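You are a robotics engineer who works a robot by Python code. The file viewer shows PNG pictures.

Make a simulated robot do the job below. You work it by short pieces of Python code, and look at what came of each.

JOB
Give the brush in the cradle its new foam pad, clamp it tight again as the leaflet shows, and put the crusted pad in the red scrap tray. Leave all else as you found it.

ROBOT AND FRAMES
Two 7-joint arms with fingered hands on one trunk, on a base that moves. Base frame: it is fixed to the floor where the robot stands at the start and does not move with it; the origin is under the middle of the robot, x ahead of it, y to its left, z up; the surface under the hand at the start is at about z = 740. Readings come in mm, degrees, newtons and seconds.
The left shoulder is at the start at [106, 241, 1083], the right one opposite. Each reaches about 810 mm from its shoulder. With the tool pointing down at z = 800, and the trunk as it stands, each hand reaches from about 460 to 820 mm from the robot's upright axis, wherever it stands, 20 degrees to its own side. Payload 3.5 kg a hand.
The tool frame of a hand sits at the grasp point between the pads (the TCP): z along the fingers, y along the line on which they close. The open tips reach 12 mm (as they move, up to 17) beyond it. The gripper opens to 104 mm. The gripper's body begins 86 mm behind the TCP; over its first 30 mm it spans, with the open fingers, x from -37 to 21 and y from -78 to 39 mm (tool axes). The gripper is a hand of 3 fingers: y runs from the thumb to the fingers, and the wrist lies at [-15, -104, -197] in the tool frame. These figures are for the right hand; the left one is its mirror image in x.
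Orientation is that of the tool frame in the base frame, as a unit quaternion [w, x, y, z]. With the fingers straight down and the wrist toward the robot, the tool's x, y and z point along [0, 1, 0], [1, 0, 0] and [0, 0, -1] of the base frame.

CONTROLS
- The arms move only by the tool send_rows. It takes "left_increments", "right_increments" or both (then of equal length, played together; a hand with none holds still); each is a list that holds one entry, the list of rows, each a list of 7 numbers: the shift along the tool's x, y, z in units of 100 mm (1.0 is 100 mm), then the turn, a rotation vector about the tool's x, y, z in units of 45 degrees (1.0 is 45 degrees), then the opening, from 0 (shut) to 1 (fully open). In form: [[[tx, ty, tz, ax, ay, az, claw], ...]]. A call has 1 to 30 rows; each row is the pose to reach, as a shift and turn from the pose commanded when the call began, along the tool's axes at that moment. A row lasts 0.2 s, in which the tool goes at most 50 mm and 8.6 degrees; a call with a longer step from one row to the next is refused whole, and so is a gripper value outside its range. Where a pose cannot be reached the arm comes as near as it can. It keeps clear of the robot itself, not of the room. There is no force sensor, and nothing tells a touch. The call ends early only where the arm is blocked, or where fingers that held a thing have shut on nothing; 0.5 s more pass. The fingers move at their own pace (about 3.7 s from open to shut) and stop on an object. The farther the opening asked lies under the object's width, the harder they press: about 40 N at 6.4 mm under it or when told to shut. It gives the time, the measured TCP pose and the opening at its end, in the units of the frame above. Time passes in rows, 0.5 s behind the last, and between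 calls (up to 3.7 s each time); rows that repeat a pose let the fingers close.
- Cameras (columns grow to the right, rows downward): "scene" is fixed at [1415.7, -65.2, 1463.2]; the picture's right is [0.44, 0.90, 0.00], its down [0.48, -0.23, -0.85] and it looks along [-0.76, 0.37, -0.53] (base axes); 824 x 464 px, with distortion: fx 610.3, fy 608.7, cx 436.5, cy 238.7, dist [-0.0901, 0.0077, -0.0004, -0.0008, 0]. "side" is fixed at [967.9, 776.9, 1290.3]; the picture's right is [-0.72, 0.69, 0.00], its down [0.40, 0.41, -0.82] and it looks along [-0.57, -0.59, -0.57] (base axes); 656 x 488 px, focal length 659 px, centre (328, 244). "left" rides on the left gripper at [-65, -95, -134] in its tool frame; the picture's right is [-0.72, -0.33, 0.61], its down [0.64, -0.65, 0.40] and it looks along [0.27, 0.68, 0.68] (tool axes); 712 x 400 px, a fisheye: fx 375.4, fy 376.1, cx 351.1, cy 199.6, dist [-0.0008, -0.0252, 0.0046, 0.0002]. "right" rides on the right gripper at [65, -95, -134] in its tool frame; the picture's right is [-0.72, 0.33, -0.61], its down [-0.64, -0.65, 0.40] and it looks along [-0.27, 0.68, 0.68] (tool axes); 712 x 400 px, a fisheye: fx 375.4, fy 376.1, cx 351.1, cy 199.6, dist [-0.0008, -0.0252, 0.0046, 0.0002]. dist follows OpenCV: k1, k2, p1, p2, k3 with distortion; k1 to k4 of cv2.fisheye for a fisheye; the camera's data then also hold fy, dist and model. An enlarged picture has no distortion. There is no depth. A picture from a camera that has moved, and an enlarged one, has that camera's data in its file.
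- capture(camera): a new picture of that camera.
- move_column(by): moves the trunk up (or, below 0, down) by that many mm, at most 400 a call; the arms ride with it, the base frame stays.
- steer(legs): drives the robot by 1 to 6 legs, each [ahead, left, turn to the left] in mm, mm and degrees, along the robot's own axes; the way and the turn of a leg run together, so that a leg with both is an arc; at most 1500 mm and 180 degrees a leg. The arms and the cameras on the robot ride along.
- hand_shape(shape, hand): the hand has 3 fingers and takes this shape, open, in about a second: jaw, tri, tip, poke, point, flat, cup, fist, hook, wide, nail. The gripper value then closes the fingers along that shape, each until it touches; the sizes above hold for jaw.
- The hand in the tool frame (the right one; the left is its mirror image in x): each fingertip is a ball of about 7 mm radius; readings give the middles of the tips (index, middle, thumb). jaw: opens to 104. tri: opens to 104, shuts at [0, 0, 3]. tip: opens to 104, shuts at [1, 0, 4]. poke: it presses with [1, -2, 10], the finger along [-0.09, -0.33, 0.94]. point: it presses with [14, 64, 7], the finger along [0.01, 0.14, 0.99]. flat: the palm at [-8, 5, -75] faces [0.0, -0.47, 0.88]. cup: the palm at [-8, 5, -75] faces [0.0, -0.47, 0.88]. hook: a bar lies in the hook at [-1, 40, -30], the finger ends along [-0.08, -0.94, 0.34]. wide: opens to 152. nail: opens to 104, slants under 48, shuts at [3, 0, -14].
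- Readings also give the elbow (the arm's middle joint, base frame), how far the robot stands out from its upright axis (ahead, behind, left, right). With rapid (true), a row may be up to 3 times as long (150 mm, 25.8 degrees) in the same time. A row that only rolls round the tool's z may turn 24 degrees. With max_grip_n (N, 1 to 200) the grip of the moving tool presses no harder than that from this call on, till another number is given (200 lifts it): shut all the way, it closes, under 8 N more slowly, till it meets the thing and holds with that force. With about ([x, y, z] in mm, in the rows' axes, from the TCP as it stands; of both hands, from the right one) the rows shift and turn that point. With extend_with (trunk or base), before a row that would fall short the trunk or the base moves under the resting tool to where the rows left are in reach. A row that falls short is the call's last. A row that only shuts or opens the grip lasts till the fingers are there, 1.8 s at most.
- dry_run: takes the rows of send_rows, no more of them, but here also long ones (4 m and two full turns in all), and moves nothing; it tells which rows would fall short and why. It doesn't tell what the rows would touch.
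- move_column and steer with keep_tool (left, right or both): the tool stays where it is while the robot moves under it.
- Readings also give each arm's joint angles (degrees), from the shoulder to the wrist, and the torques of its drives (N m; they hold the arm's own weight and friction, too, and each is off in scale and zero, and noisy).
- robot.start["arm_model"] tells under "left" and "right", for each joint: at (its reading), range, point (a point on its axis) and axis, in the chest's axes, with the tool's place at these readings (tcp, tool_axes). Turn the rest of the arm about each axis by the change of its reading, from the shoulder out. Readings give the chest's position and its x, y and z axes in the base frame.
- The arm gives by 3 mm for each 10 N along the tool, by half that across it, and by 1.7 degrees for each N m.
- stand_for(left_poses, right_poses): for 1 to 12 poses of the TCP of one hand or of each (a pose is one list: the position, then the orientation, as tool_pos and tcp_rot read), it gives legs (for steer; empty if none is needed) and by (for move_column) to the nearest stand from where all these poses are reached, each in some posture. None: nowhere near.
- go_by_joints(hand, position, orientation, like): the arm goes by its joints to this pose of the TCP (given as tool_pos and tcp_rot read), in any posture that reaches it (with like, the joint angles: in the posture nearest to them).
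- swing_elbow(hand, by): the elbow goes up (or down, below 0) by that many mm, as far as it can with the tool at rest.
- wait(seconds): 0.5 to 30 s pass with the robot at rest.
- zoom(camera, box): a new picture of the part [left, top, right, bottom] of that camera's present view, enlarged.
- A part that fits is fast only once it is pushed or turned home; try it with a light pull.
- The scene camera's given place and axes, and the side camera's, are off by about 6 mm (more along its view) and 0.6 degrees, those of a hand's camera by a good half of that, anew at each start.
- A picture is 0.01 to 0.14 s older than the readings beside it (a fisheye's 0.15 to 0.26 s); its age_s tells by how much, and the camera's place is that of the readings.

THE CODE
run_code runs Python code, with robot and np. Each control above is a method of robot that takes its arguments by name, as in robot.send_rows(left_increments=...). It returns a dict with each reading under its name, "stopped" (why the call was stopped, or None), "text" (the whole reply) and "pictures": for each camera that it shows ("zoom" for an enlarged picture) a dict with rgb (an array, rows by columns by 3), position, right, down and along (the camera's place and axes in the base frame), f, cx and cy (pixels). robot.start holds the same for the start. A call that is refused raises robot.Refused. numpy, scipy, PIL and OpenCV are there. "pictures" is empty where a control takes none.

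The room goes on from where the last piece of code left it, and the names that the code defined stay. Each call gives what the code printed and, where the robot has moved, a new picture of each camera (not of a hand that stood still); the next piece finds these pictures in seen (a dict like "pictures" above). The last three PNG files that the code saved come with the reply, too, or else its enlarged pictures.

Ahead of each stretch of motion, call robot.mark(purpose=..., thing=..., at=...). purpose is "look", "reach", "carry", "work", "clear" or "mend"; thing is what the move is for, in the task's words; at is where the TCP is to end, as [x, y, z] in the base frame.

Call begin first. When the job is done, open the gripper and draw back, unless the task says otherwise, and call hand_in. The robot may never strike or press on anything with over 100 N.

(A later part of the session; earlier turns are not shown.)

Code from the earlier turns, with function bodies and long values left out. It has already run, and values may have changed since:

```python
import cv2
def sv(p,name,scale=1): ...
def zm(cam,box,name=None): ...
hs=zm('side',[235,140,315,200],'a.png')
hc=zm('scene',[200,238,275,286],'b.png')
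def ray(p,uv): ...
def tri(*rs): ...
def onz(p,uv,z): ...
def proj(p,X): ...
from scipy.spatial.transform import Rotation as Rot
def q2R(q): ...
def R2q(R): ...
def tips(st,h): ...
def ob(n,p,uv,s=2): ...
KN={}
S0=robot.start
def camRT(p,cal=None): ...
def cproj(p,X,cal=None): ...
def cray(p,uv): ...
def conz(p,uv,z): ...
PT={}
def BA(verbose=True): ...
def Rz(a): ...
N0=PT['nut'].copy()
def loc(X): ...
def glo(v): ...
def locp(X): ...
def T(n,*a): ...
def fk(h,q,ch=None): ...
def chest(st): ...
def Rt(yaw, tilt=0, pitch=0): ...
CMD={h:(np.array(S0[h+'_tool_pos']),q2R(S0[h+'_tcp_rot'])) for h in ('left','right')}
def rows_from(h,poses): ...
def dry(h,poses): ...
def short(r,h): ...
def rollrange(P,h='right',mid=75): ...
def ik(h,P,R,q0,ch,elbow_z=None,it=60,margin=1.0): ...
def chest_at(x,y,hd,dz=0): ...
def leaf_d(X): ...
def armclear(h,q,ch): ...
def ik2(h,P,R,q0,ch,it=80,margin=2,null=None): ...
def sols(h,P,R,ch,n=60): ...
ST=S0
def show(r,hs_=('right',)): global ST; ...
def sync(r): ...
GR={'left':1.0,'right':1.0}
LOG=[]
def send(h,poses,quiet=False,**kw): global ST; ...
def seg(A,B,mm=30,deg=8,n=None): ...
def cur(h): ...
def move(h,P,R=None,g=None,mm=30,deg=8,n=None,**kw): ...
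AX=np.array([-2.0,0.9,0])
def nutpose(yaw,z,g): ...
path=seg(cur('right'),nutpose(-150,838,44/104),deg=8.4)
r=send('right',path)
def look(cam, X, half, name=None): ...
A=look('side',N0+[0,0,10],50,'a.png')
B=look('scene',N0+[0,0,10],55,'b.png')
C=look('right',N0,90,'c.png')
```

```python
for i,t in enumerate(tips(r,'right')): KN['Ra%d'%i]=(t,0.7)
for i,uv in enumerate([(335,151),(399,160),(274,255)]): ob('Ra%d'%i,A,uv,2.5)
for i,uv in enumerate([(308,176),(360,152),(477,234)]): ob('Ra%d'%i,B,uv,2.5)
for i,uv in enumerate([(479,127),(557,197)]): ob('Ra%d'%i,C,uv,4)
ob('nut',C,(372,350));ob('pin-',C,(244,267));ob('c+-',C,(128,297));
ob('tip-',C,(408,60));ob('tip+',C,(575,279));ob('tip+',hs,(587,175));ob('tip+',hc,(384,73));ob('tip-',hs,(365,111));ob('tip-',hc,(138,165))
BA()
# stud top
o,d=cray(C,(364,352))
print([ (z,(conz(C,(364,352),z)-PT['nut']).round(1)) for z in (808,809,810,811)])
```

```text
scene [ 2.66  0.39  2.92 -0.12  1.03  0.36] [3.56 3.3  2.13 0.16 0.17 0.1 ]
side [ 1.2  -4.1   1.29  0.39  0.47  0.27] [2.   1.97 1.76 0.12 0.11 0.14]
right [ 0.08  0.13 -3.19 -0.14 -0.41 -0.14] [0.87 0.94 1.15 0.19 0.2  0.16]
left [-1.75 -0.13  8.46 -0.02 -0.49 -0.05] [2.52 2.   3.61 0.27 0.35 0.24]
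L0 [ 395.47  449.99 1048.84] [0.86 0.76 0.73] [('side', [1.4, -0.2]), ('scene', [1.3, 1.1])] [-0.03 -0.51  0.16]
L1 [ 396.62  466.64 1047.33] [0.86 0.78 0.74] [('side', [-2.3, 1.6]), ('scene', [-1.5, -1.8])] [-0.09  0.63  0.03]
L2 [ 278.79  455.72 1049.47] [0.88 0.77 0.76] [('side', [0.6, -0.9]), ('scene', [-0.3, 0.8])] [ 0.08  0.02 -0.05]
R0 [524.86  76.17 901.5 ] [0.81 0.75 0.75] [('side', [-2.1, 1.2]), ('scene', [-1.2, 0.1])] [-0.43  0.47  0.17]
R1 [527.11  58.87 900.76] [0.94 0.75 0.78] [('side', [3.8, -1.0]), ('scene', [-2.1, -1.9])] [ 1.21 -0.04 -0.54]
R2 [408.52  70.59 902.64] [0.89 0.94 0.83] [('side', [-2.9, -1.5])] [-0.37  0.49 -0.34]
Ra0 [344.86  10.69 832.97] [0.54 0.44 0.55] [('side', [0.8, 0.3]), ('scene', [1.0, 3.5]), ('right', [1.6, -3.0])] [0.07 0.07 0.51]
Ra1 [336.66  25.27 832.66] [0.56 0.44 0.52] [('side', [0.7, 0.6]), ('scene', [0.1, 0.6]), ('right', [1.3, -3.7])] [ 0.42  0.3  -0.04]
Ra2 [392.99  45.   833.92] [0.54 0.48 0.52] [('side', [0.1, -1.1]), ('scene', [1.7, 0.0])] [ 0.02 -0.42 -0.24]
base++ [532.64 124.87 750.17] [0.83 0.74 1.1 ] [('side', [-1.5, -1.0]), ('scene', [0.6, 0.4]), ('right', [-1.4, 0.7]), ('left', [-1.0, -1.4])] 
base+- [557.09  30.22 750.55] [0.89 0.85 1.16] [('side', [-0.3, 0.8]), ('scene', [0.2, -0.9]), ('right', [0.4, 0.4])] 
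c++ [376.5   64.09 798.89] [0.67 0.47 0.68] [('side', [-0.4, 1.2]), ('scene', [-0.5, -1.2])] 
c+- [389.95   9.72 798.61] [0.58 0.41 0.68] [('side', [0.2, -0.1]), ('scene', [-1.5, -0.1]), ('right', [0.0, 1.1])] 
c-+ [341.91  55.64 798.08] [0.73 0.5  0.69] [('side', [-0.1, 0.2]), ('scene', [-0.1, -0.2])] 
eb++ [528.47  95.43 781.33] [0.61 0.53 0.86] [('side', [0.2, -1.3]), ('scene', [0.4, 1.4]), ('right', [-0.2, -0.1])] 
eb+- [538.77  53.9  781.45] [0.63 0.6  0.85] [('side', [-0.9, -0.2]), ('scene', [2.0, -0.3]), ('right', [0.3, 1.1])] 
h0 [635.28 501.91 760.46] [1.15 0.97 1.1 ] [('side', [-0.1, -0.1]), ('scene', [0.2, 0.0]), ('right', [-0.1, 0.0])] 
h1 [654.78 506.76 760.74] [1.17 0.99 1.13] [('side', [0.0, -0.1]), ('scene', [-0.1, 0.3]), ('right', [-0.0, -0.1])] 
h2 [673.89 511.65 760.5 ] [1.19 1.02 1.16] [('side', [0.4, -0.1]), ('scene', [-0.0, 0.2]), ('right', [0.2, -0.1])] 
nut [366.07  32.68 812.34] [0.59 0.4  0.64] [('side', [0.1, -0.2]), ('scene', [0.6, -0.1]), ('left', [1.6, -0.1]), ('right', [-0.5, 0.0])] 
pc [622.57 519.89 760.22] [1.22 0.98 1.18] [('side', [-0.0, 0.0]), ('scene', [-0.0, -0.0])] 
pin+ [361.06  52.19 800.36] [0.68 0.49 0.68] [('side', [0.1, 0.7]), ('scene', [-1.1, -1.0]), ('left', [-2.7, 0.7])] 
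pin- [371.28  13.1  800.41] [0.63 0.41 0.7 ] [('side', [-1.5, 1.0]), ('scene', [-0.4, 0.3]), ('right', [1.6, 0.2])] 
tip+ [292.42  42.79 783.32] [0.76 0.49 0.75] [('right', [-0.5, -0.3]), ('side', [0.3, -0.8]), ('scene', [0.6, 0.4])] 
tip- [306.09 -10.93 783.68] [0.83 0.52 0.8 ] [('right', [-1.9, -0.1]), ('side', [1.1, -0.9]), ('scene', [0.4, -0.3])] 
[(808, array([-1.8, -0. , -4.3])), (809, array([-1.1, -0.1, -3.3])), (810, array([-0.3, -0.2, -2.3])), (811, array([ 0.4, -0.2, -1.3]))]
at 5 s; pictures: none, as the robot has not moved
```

```python
N0=PT['nut'].copy();H1=PT['h1'].copy()
tgt=nutpose(-150,813.6,44/104)
robot.mark(purpose='reach',thing='clamp nut of the brush',at=tgt[0].tolist())
r=send('right',seg(cur('right'),tgt,mm=9)+[(tgt[0],tgt[1],0.0)],max_grip_n=30)
A=look('side',N0+[0,0,0],50,'a.png');B=look('scene',N0+[0,0,0],55,'b.png');C=look('right',N0,90,'c.png')
```

```text
t 7.9 stopped None base [-46.8, -20.3, 0.0] chest [39.5, -19.2, 1087.3]
right [368.0, 31.0, 814.5] loc [  1.46  -2.1  814.5 ] yaw -150.1 z [0.003, -0.002, -1.0] gap 21.7 tips [[5.6, 17.2, 3.9], [-10.7, 16.3, 2.4], [0.5, -16.7, 1.5]]
   q [100.2, -14.6, -100.6, 58.3, -62.7, 107.0, 44.8] tau [13.17, -0.44, 5.07, -0.37, 0.27, 0.6, -0.07] elbow [342.1, -155.0, 1057.5]
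{"right joints allow a turn about the tool's z of": [110.0, -240.0]}
   err [ 0.15 -0.39  0.9 ] [-0.11 -0.2  -0.1 ]
at 8 s; pictures: scene, right, side, a.png, b.png, c.png
```

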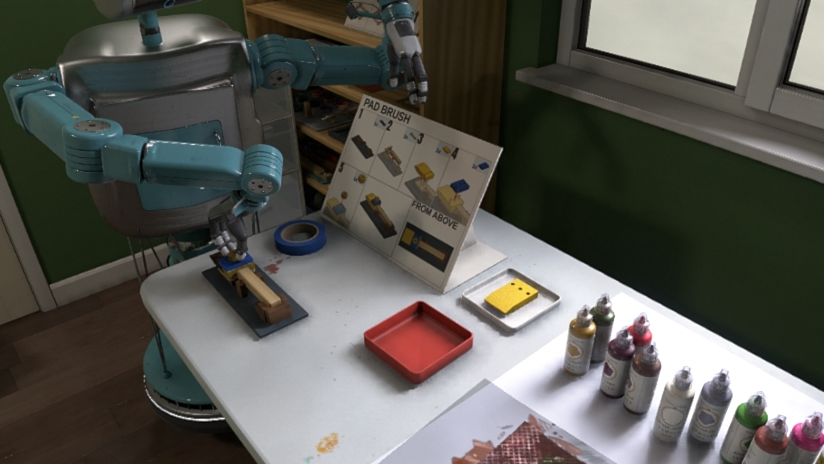

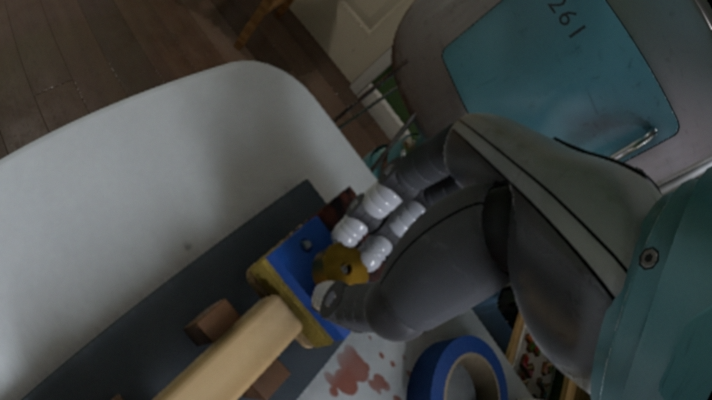

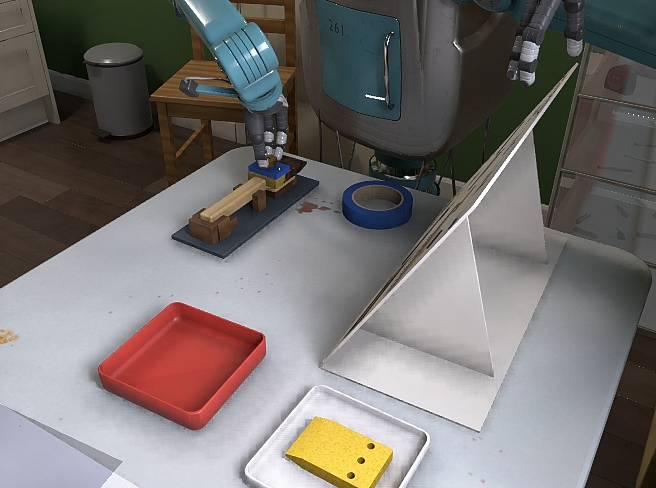

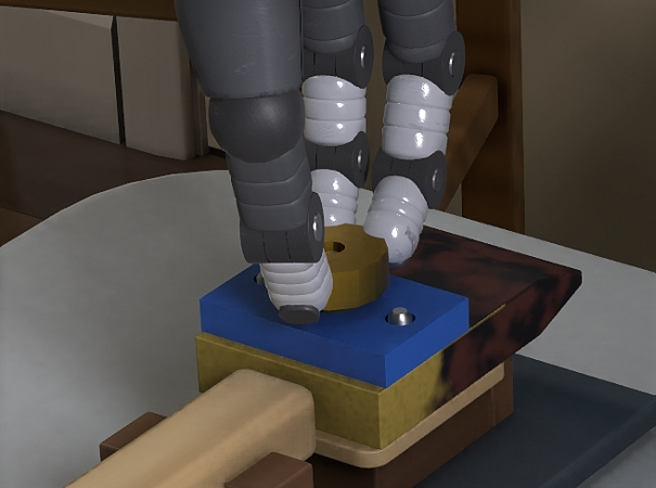

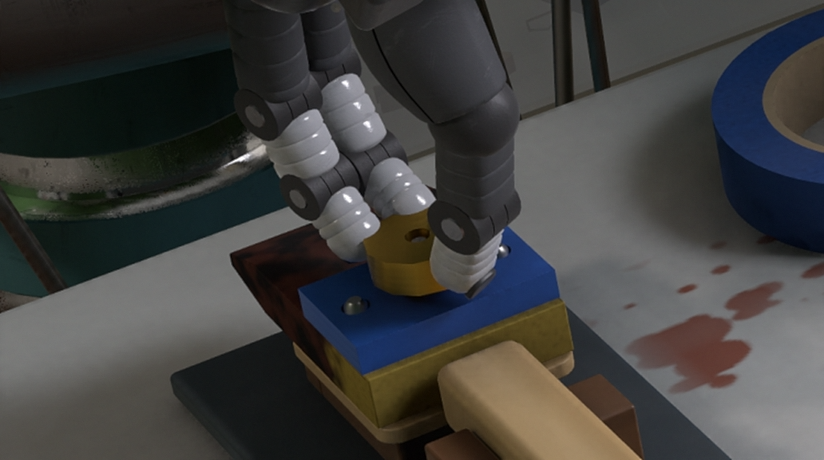

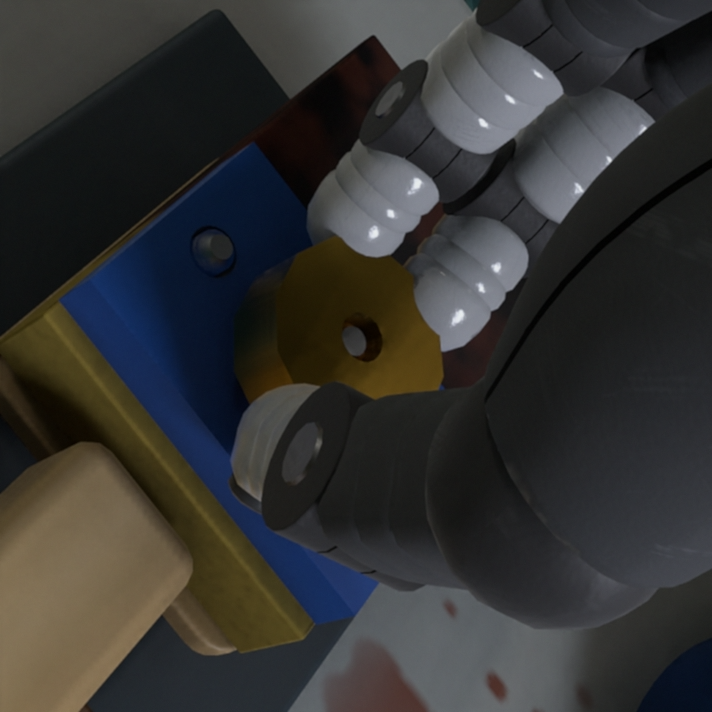

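```python
T('thumb',(A,(301,286)),(B,(461,264)));T('middle',(A,(391,237)),(B,(407,201)));T('index',(A,(332,222)),(B,(355,238)))
T('nut',(A,(333,246)),(B,(418,235)));T('nut3',(A,(333,246)),(B,(418,235)),(C,(362,338)))
T('c++',(A,(386,354)),(B,(556,268)));T('c+-',(A,(199,298)),(B,(356,345)))
print([loc(t) for t in tips(r,'right')])
for p in (A,B,C): print(cproj(p,N0))
print(conz(C,(362,338),812.3)-N0)
```

```text
thumb [382.84  40.66 810.63] [ 18.22   3.6  810.63] [0.0, 0.0]
middle [347.71  34.01 810.42] [-17.46   5.83 810.42] [1.3, 1.3]
index [354.35  18.31 809.24] [-14.9  -11.03 809.24] [0.6, 0.6]
nut [366.21  33.06 812.48] [  0.23   0.34 812.48] [0.3, 0.3]
nut3 [366.25  33.04 812.46] [  0.27   0.31 812.46] [0.3, 0.2, 0.1]
c++ [377.2   64.76 798.92] [ 18.71  28.34 798.92] [0.1, 0.1]
c+- [390.97  10.29 799.15] [ 18.6  -27.85 799.15] [0.1, 0.1]
[array([-13.59, -12.13, 810.58]), array([-17.11,   3.81, 812.03]), array([ 17.68,   1.9 , 813.04])]
[331.99 246.69]
[416.26 234.59]
[361.79 335.16]
[ 0.16  0.34 -0.04]
at 8 s; pictures: none, as the robot has not moved
```

```python
ref_s=zm('side',[165,140,325,265]);ref_s['cam']='side'
path=[nutpose(a,813.6,0) for a in (-146,-141,-134,-126,-118,-110)]
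robot.mark(purpose='work',thing='clamp nut of the brush',at=path[-1][0].tolist())
r=send('right',path)
A=zm('side',[165,140,325,265],'a.png');A['cam']='side';B=look('scene',N0,55,'b.png');C=look('right',N0,90,'c.png')
print(cproj(A,PT['base++']),cproj(A,PT['base+-']))
```

```text
t 9.6 stopped None base [-46.7, -20.3, 0.0] chest [39.6, -19.2, 1087.2]
right [366.8, 32.1, 811.6] loc [  0.57  -0.74 811.6 ] yaw -109.7 z [-0.004, 0.001, -1.0] gap 20.2 tips [[6.7, 16.4, 3.6], [-12.4, 15.4, 2.6], [0.5, -16.7, 1.5]]
   q [100.7, -19.4, -101.5, 64.6, -78.9, 115.2, 15.2] tau [12.27, -1.11, 4.52, -0.02, -0.06, 0.73, -0.1] elbow [335.7, -133.8, 1059.3]
{"right joints allow a turn about the tool's z of": [150.0, -200.0]}
   err [-1.46 -0.74 -2.  ] [0.04 0.23 0.3 ]
[243.54 451.01] [ 40.69 373.83]
at 10 s; pictures: scene, right, side, a.png, b.png, c.png
```

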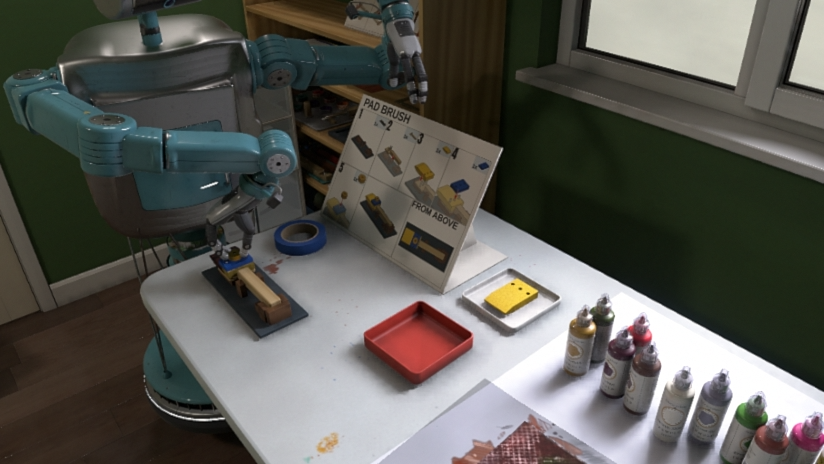

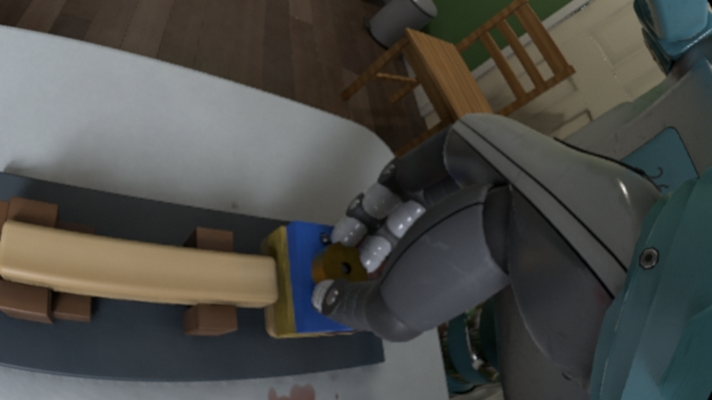

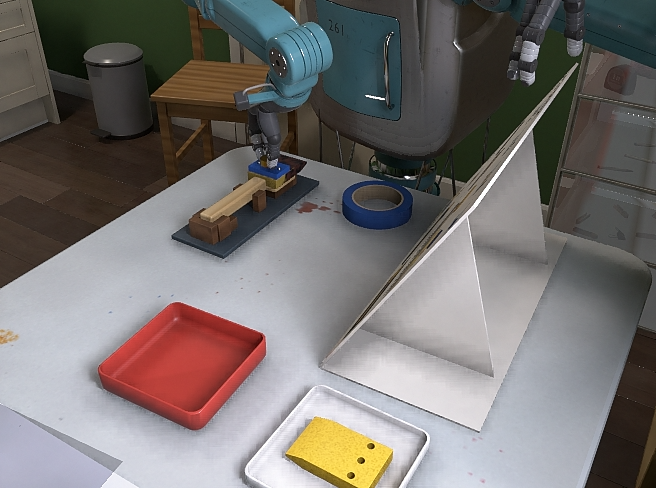

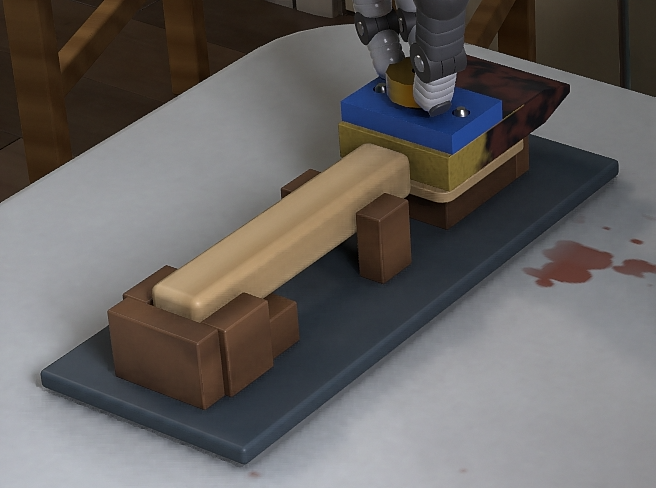

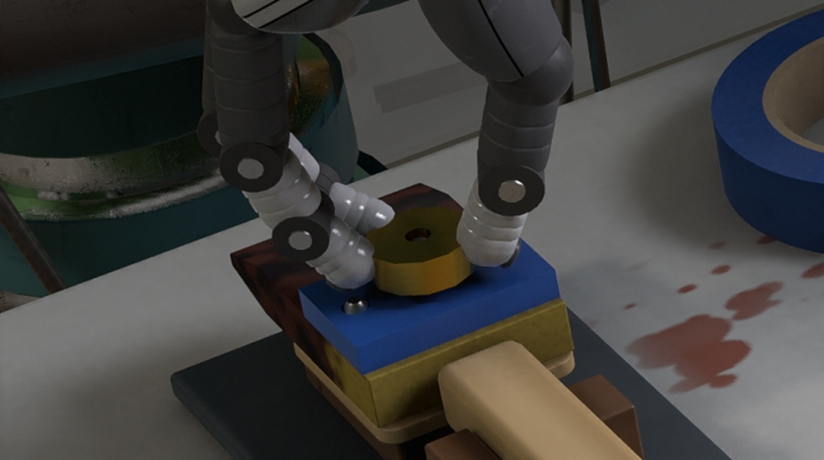

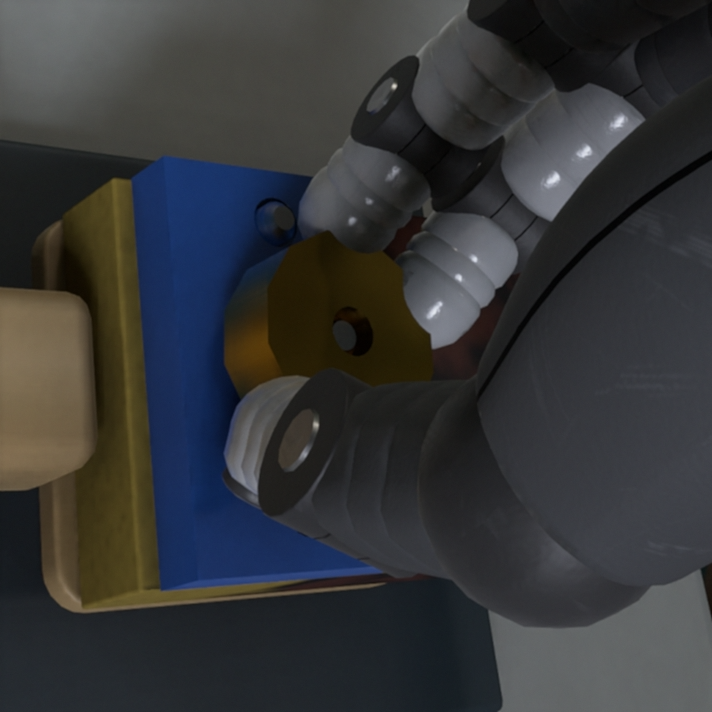

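```python
angs=np.linspace(-110,90,25)[1:]
path=[nutpose(a,813.6+0.8*(a+110)/200,0) for a in angs]
print(dry('right',path)['text'])
robot.mark(purpose='work',thing='clamp nut of the brush',at=path[-1][0].tolist())
r=send('right',path,max_grip_n=14)
A=look('side',N0,50,'a.png');B=look('scene',N0,55,'b.png');C=look('right',N0,90,'c.png')
for p in (A,B,C): print(cproj(p,N0))
```

```text
every row is in reach
right fingertips at the last pose, as now bent (base frame): [[357.0, 49.0, 810.0], [376.0, 47.0, 811.0], [364.0, 15.0, 812.0]]
t 14.9 stopped None base [-46.8, -20.3, 0.0] chest [39.8, -19.5, 1087.4]
right [364.0, 31.8, 814.2] loc [ -2.22  -0.34 814.2 ] yaw 90.0 z [0.002, 0.004, -1.0] gap 20.8 tips [[6.3, 17.9, 3.6], [-10.9, 14.8, 4.4], [0.6, -17.8, 3.4]]
   q [139.2, -3.3, -144.4, 110.7, -120.1, -8.9, -127.7] tau [11.8, 1.83, 3.6, -1.43, 0.1, -0.24, 0.0] elbow [314.8, -227.1, 1236.6]
{"right joints allow a turn about the tool's z of": [350.0, 0.0]}
   err [-0.07  0.02 -0.2 ] [ 0.23 -0.11  0.  ]
[331.99 246.69]
[416.26 234.59]
[360.62 335.77]
at 15 s; pictures: scene, right, side, a.png, b.png, c.png
```

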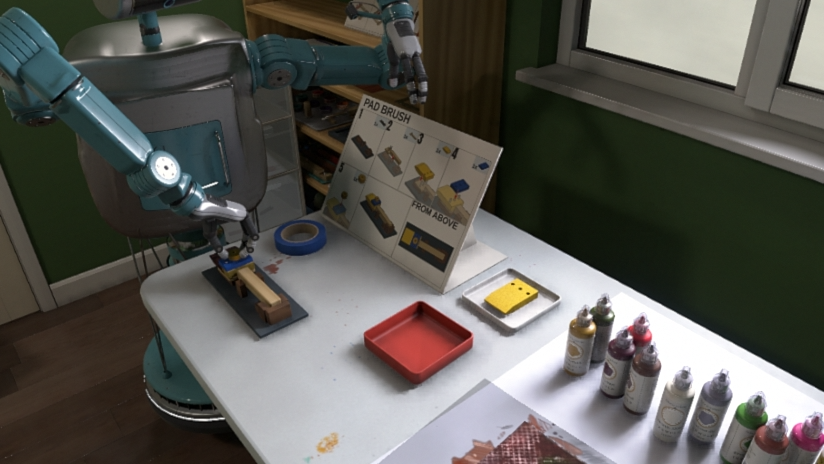

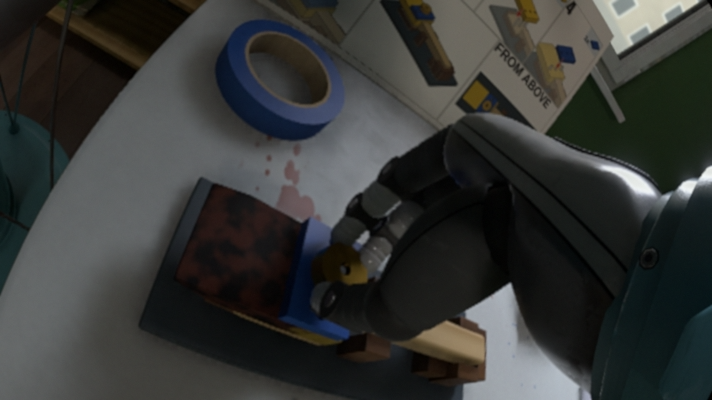

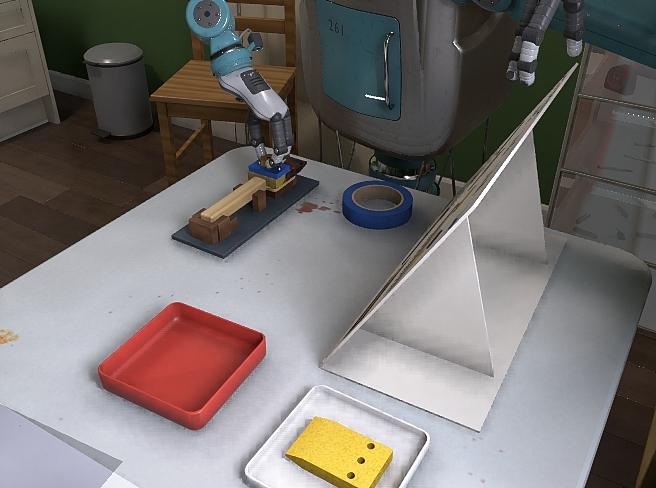

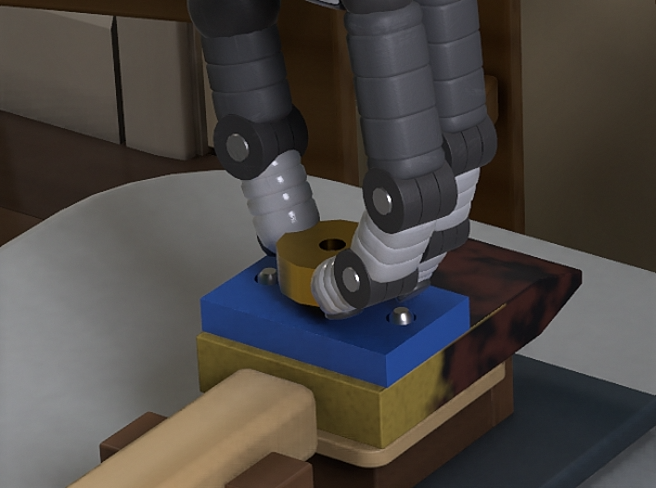

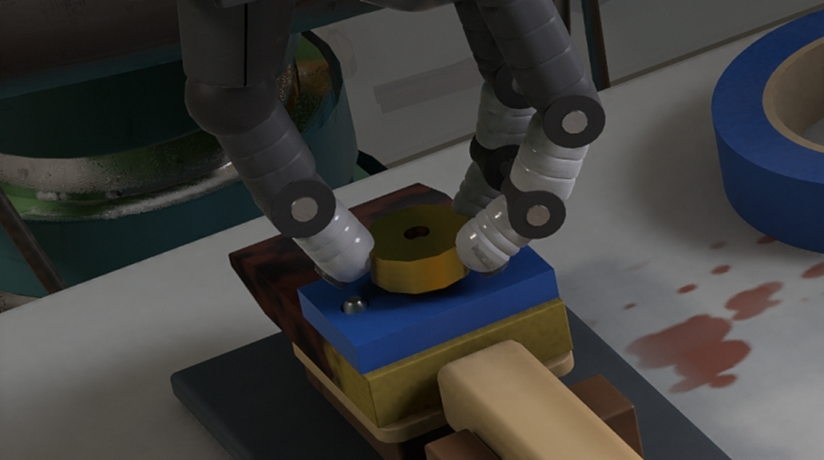

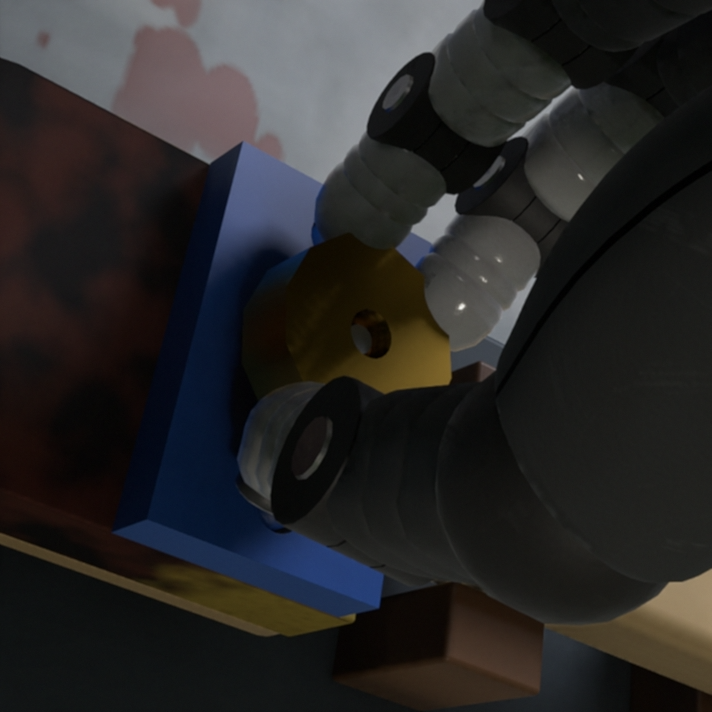

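```python
def rollrows(y0,y1,z0,z1,g,step):
    n=int(np.ceil(abs(y1-y0)/step))+1
    w=np.ones(n);w[0]=w[-1]=.5;s=np.cumsum(w)/w.sum()
    return [nutpose(y0+(y1-y0)*k,z0+(z1-z0)*k,g) for k in s],[(y0+(y1-y0)*k,z0+(z1-z0)*k,g) for k in s]
NS={'yaw':90.,'z':814.4}
def about_rows(lst): return [[0,0,float(-(z-NS['z'])/100),0,0,float(-(y-NS['yaw'])/45),float(g)] for y,z,g in lst]
_,l=rollrows(90,-170,814.4,814.4,.4,20);_,l2=rollrows(-170,70,814.4,814.4,0,16)
print(len(l),len(l2))
try: print(robot.dry_run(right_increments=[about_rows(l+l2)],about=AX.tolist())['text'])
except Exception as e: print('E',e)
print(dry('right',rollrows(90,-170,814.4,814.4,.4,20)[0]+rollrows(-170,70,814.4,814.4,0,16)[0])['text'])
B=look('scene',N0,28,'b.png');print(cproj(B,N0),cproj(B,N0+[0,0,1]))
```

```text
14 16
every row is in reach
right fingertips at the last pose, as now bent (base frame): [[364.0, 52.0, 810.0], [379.0, 43.0, 810.0], [358.0, 16.0, 811.0]]
right hand would fall short: row 10, 11, 12, 13, 14, 15, 16, 17, 18, 19, 20 (row 10: joint 3, 5 at its end (1 is at the shoulder); short by 2.0 mm and 124.0 degrees; another posture of the arm reaches the last pose; with extend_with the robot looks for a place from which the rows are in reach)
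right fingertips at the last pose, as now bent (base frame): [[364.0, 52.0, 810.0], [379.0, 43.0, 810.0], [358.0, 16.0, 811.0]]
[414.57 233.17] [413.3  227.08]
at 15 s; pictures: scene, side, b.png
```

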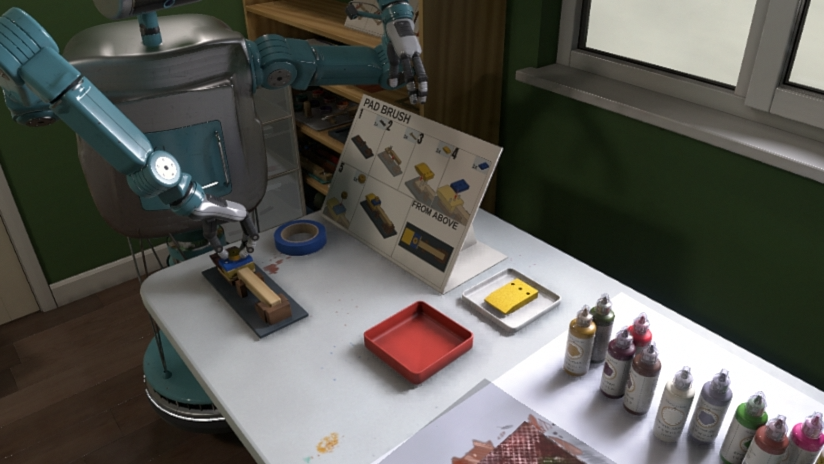

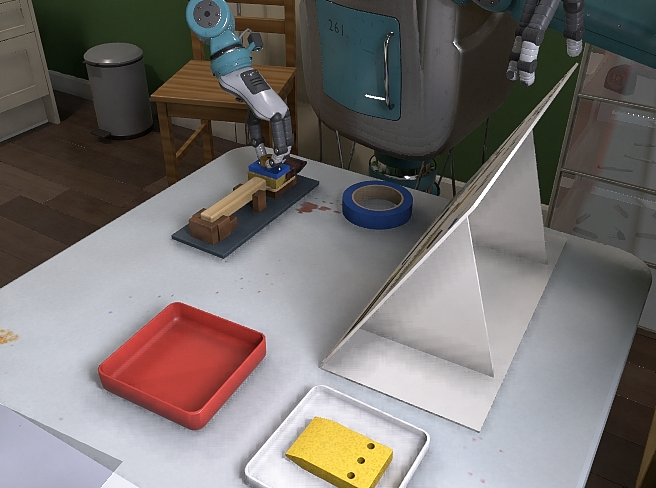

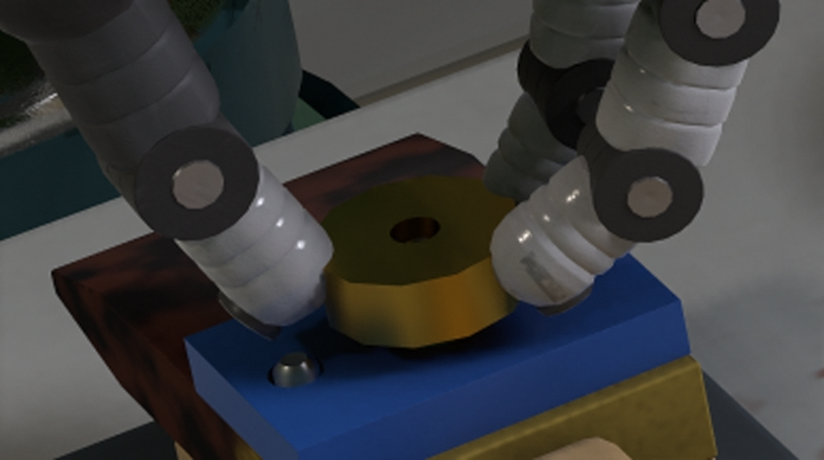

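```python
def nsend(lst,quiet=False,**kw):
    global ST
    rows=about_rows(lst)
    d=robot.dry_run(right_increments=[rows],about=AX.tolist())
    if 'every row' not in d['text']: print(d['text']);raise RuntimeError('dry')
    r=robot.send_rows(right_increments=[rows],about=AX.tolist(),**kw)
    y,z,g=lst[-1];NS.update(yaw=y,z=z);P,R,_=nutpose(y,z,g);CMD['right']=(P,R);GR['right']=g
    err=np.array(r['right_tool_pos'])-P;ea=np.degrees(Rot.from_matrix(q2R(r['right_tcp_rot'])@R.T).as_rotvec())
    LOG.append(('right',CMD['right'],r['right_tool_pos'],r['right_joint angles'],err,ea));ST=r
    bad=r['stopped'] or 'short' in r['text']
    if quiet and not bad: print('t',r['t'],'yaw',round(y),'gap',r['right_finger_gap'],'err',err,ea,'q',r['right_joint angles'])
    else: show(r);print('   err',err,ea)
    if bad: print(r['text']);raise RuntimeError('stopped')
    return r
GO=40/104
robot.mark(purpose='reach',thing='clamp nut of the brush',at=nutpose(-165,814.4,0)[0].tolist())
r=nsend([(90,814.4,GO)]+rollrows(90,-165,814.4,814.4,GO,18)[1])
C=look('right',N0,90,'c.png');print(cproj(C,N0+[0,0,.6]))
```

```text
t 19.8 stopped None base [-46.8, -20.3, 0.0] chest [39.7, -19.2, 1086.8]
right [367.3, 30.8, 814.0] loc [  0.73  -2.12 814.  ] yaw -165.2 z [0.004, -0.005, -1.0] gap 38.2 tips [[5.9, 26.7, 4.2], [-10.9, 27.1, 4.1], [-0.2, -28.1, 2.1]]
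   q [96.1, -9.8, -93.3, 61.0, -64.9, 104.9, 59.3] tau [12.76, -1.02, 5.16, 1.19, 0.6, 0.37, -0.04] elbow [347.9, -178.7, 1042.2]
{"right joints allow a turn about the tool's z of": [100.0, -300.0]}
   err [-0.16 -0.18 -0.4 ] [-0.3  -0.2  -0.21]
[364.06 333.38]
at 20 s; pictures: scene, right, side, c.png
```

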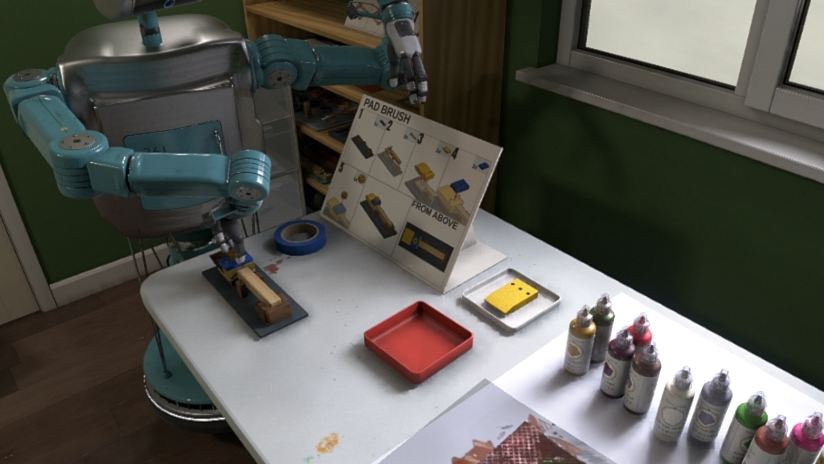

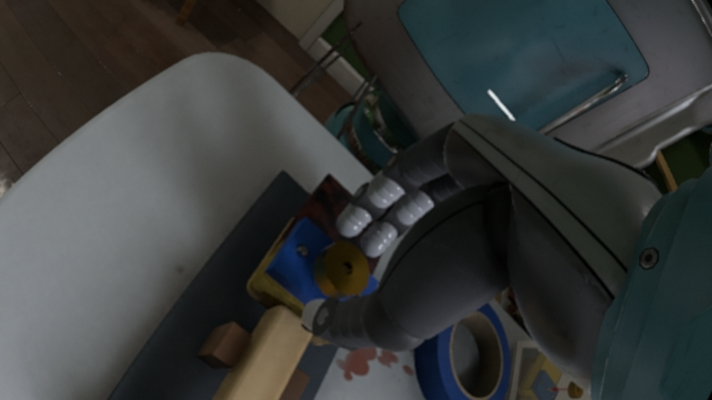

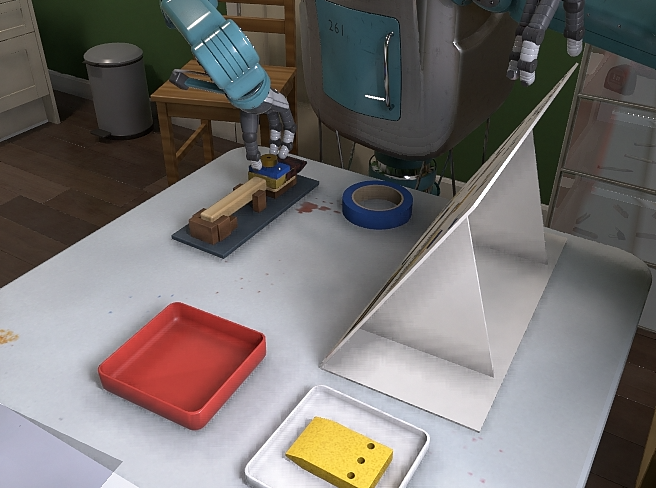

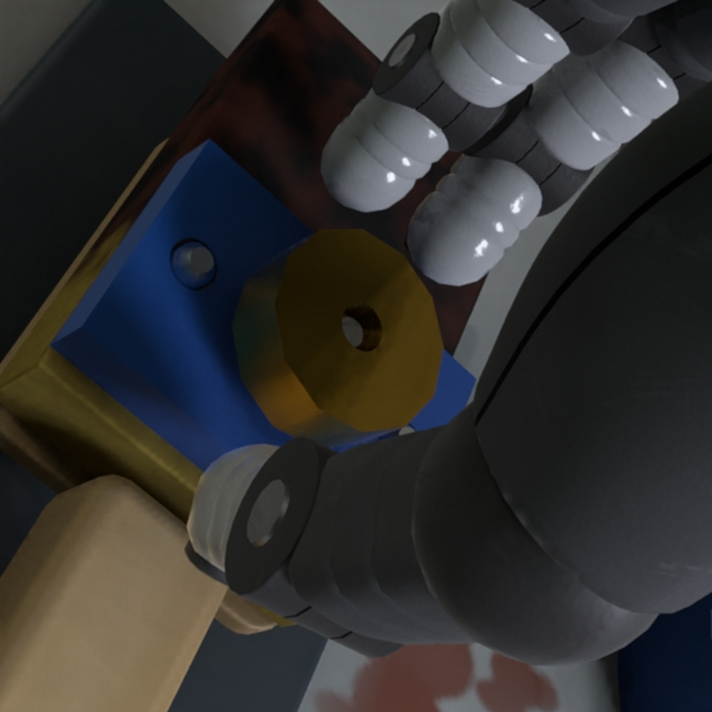

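```python
TURN=240
def unscrew(y0=-165,y1=75,pull=1.2,step=14):
    global TURN
    z0=NS['z'];z1=z0+(y1-y0)/360
    l=rollrows(y0,y1,z0,z1,0,step)[1]
    l[-2]=(l[-2][0],l[-2][1]+pull/2,0);l[-1]=(l[-1][0],l[-1][1]+pull,0)
    robot.mark(purpose='work',thing='clamp nut of the brush',at=nutpose(y1,z1+pull,0)[0].tolist())
    r=nsend([(y0,z0,0)]+l,quiet=True,max_grip_n=14);TURN+=y1-y0;print('turned',TURN)
    return r
B0=B
r=unscrew()
B=look('scene',N0,28,'b.png');A=look('side',N0,30,'a.png');C=look('right',N0,90,'c.png')
print(cproj(B,N0+[0,0,TURN/360]),cproj(B,PT['pin-']),cproj(A,N0+[0,0,TURN/360]),cproj(A,PT['pin+']))
```

```text
t 25.3 yaw 75 gap 20.4 err [ 0.3   0.18 -1.07] [-0.11  0.01  0.07] q [113.4, 18.4, -113.8, 116.4, -113.5, 34.6, -143.9]
turned 480
[412.88 225.04] [290.82 360.45] [334.24 240.35] [450.7 353.8]
at 25 s; pictures: scene, right, side, b.png, a.png, c.png
```

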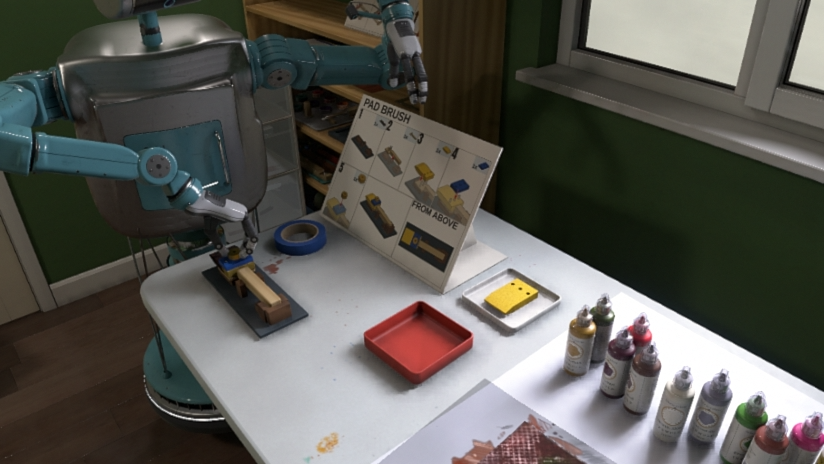

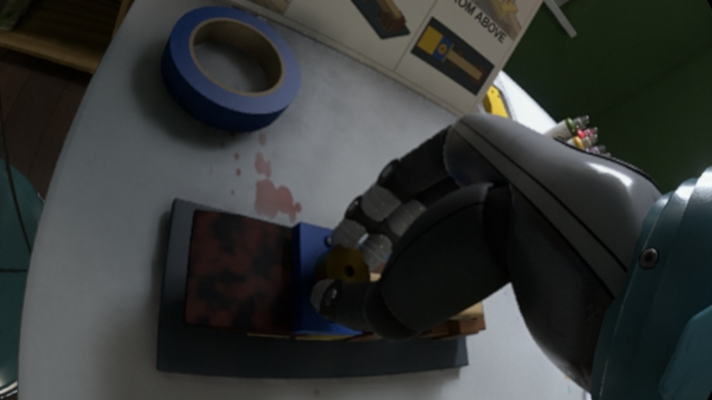

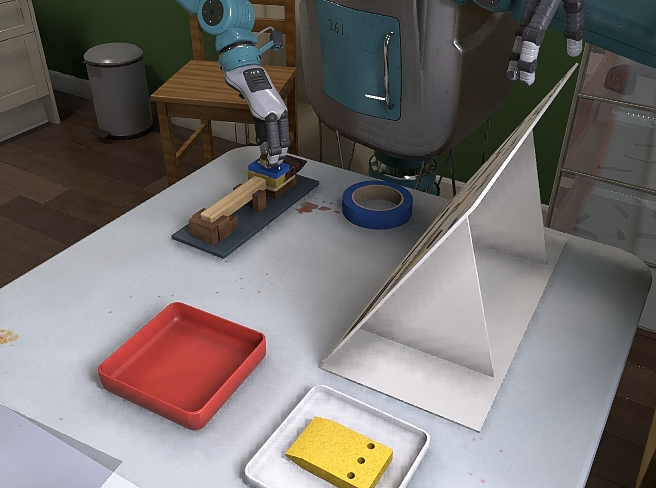

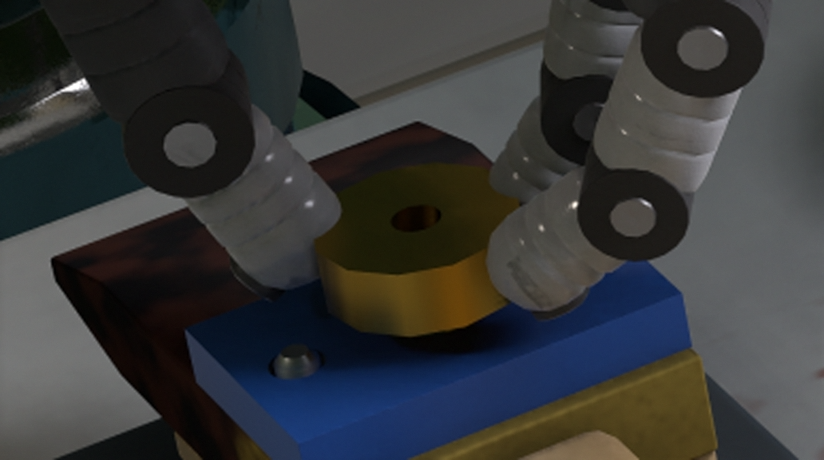

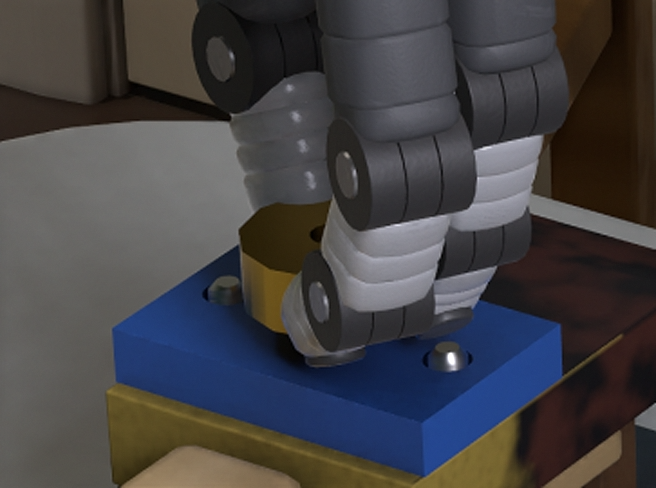

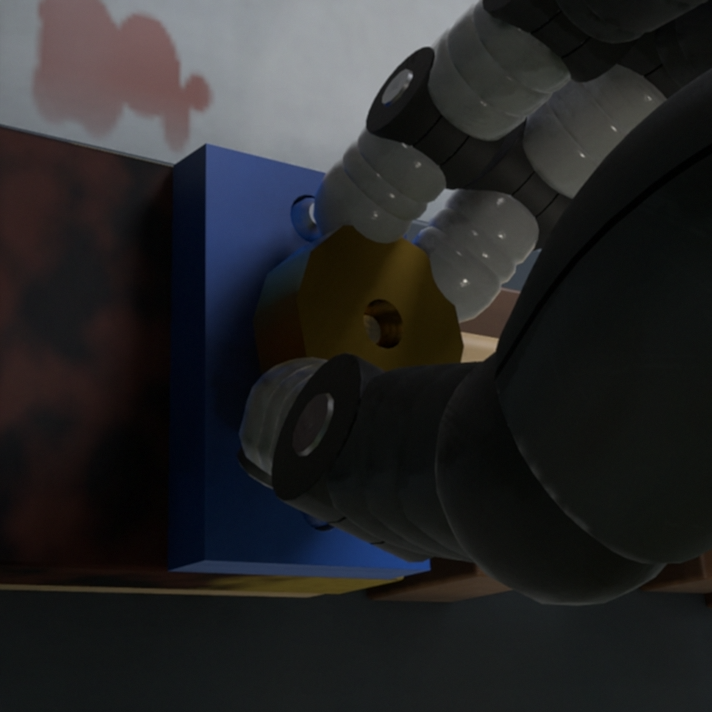

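```python
def shift(p0,p,box):
    x0,y0,x1,y1=box;t=p0['rgb'][y0:y1,x0:x1]
    m=cv2.matchTemplate(p['rgb'],t,cv2.TM_CCOEFF_NORMED);_,v,_,(x,y)=cv2.minMaxLoc(m)
    return x-x0,y-y0,round(v,2)
def rewind(y=-165,down=1.2):
    y0,z=NS['yaw'],NS['z']-down
    robot.mark(purpose='reach',thing='clamp nut of the brush',at=nutpose(y,z,0)[0].tolist())
    return nsend(([(y0,z,0)] if down>0.5 else [])+[(y0,z,GO)]+rollrows(y0,y,z,z,GO,20)[1],quiet=True)
def status():
    global A,B,C
    B=look('scene',N0,28,'b.png');C=look('right',N0,90,'c.png')
    s=shift(B0,B,(170,335,330,420));print('plate shift px',s,'nut',shift(B0,B,(380,208,450,250)));return s
rewind();r=unscrew();status()
```

```text
t 29.7 yaw -165 gap 40.4 err [-0.76  0.32 -0.57] [-0.23 -0.11 -0.14] q [96.5, -10.0, -93.7, 60.9, -64.2, 104.8, 59.1]
t 35.2 yaw 75 gap 20.6 err [-0.7  -1.72 -1.23] [-0.2   0.26 -0.29] q [113.5, 18.5, -113.9, 116.5, -113.6, 34.6, -143.4]
turned 720
plate shift px (-1, -8, 0.97) nut (-1, -15, 0.91)
at 35 s; pictures: scene, side, b.png, c.png
```

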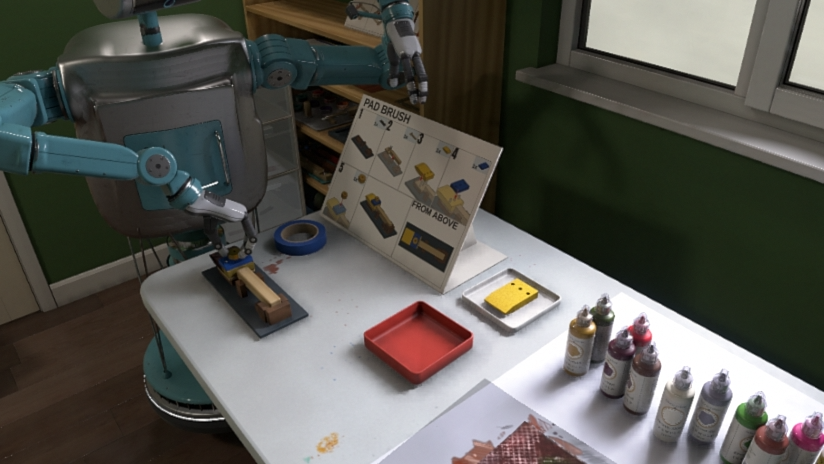

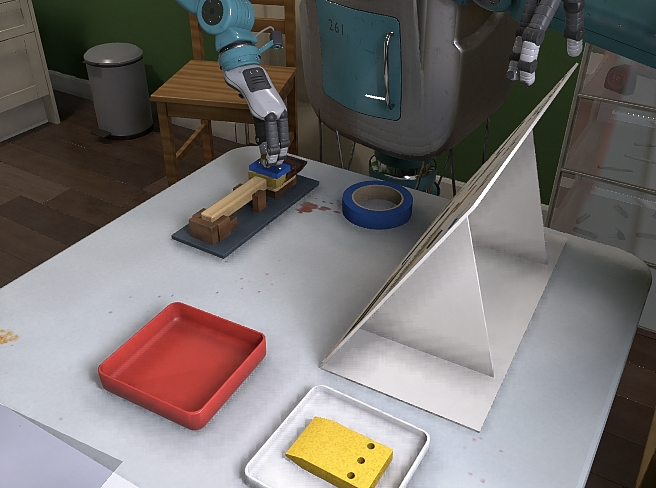

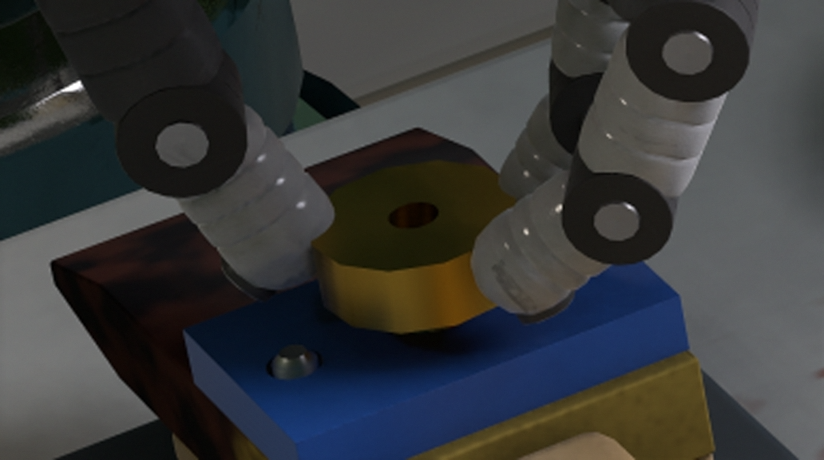

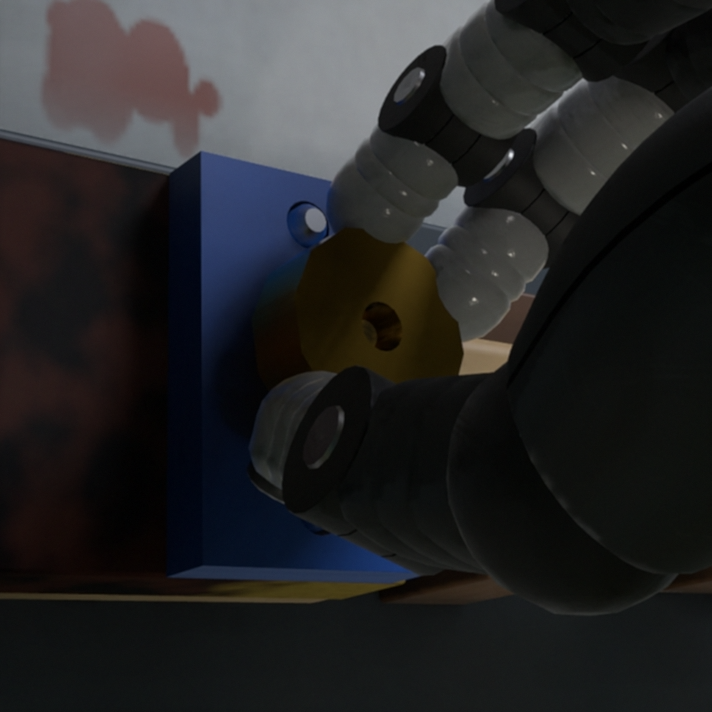

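```python
for k in range(3):
    rewind(-175);r=unscrew(-175,80);s=status()
    if s[1]>-4 or s[1]<-14 or abs(s[0])>12 or s[2]<.8: break
```

```text
t 39.7 yaw -175 gap 39.1 err [ 0.96  0.74 -0.23] [-0.23 -0.25 -0.22] q [95.9, -6.5, -92.6, 64.0, -62.7, 100.0, 67.9]
t 45.3 yaw 80 gap 18.8 err [ 0.26 -0.84 -0.84] [0.14 0.33 0.02] q [115.5, 18.0, -115.9, 114.7, -105.3, 30.1, -154.3]
turned 975
plate shift px (-6, -1, 0.97) nut (-8, -14, 0.94)
at 45 s; pictures: scene, right, side, b.png, c.png
```

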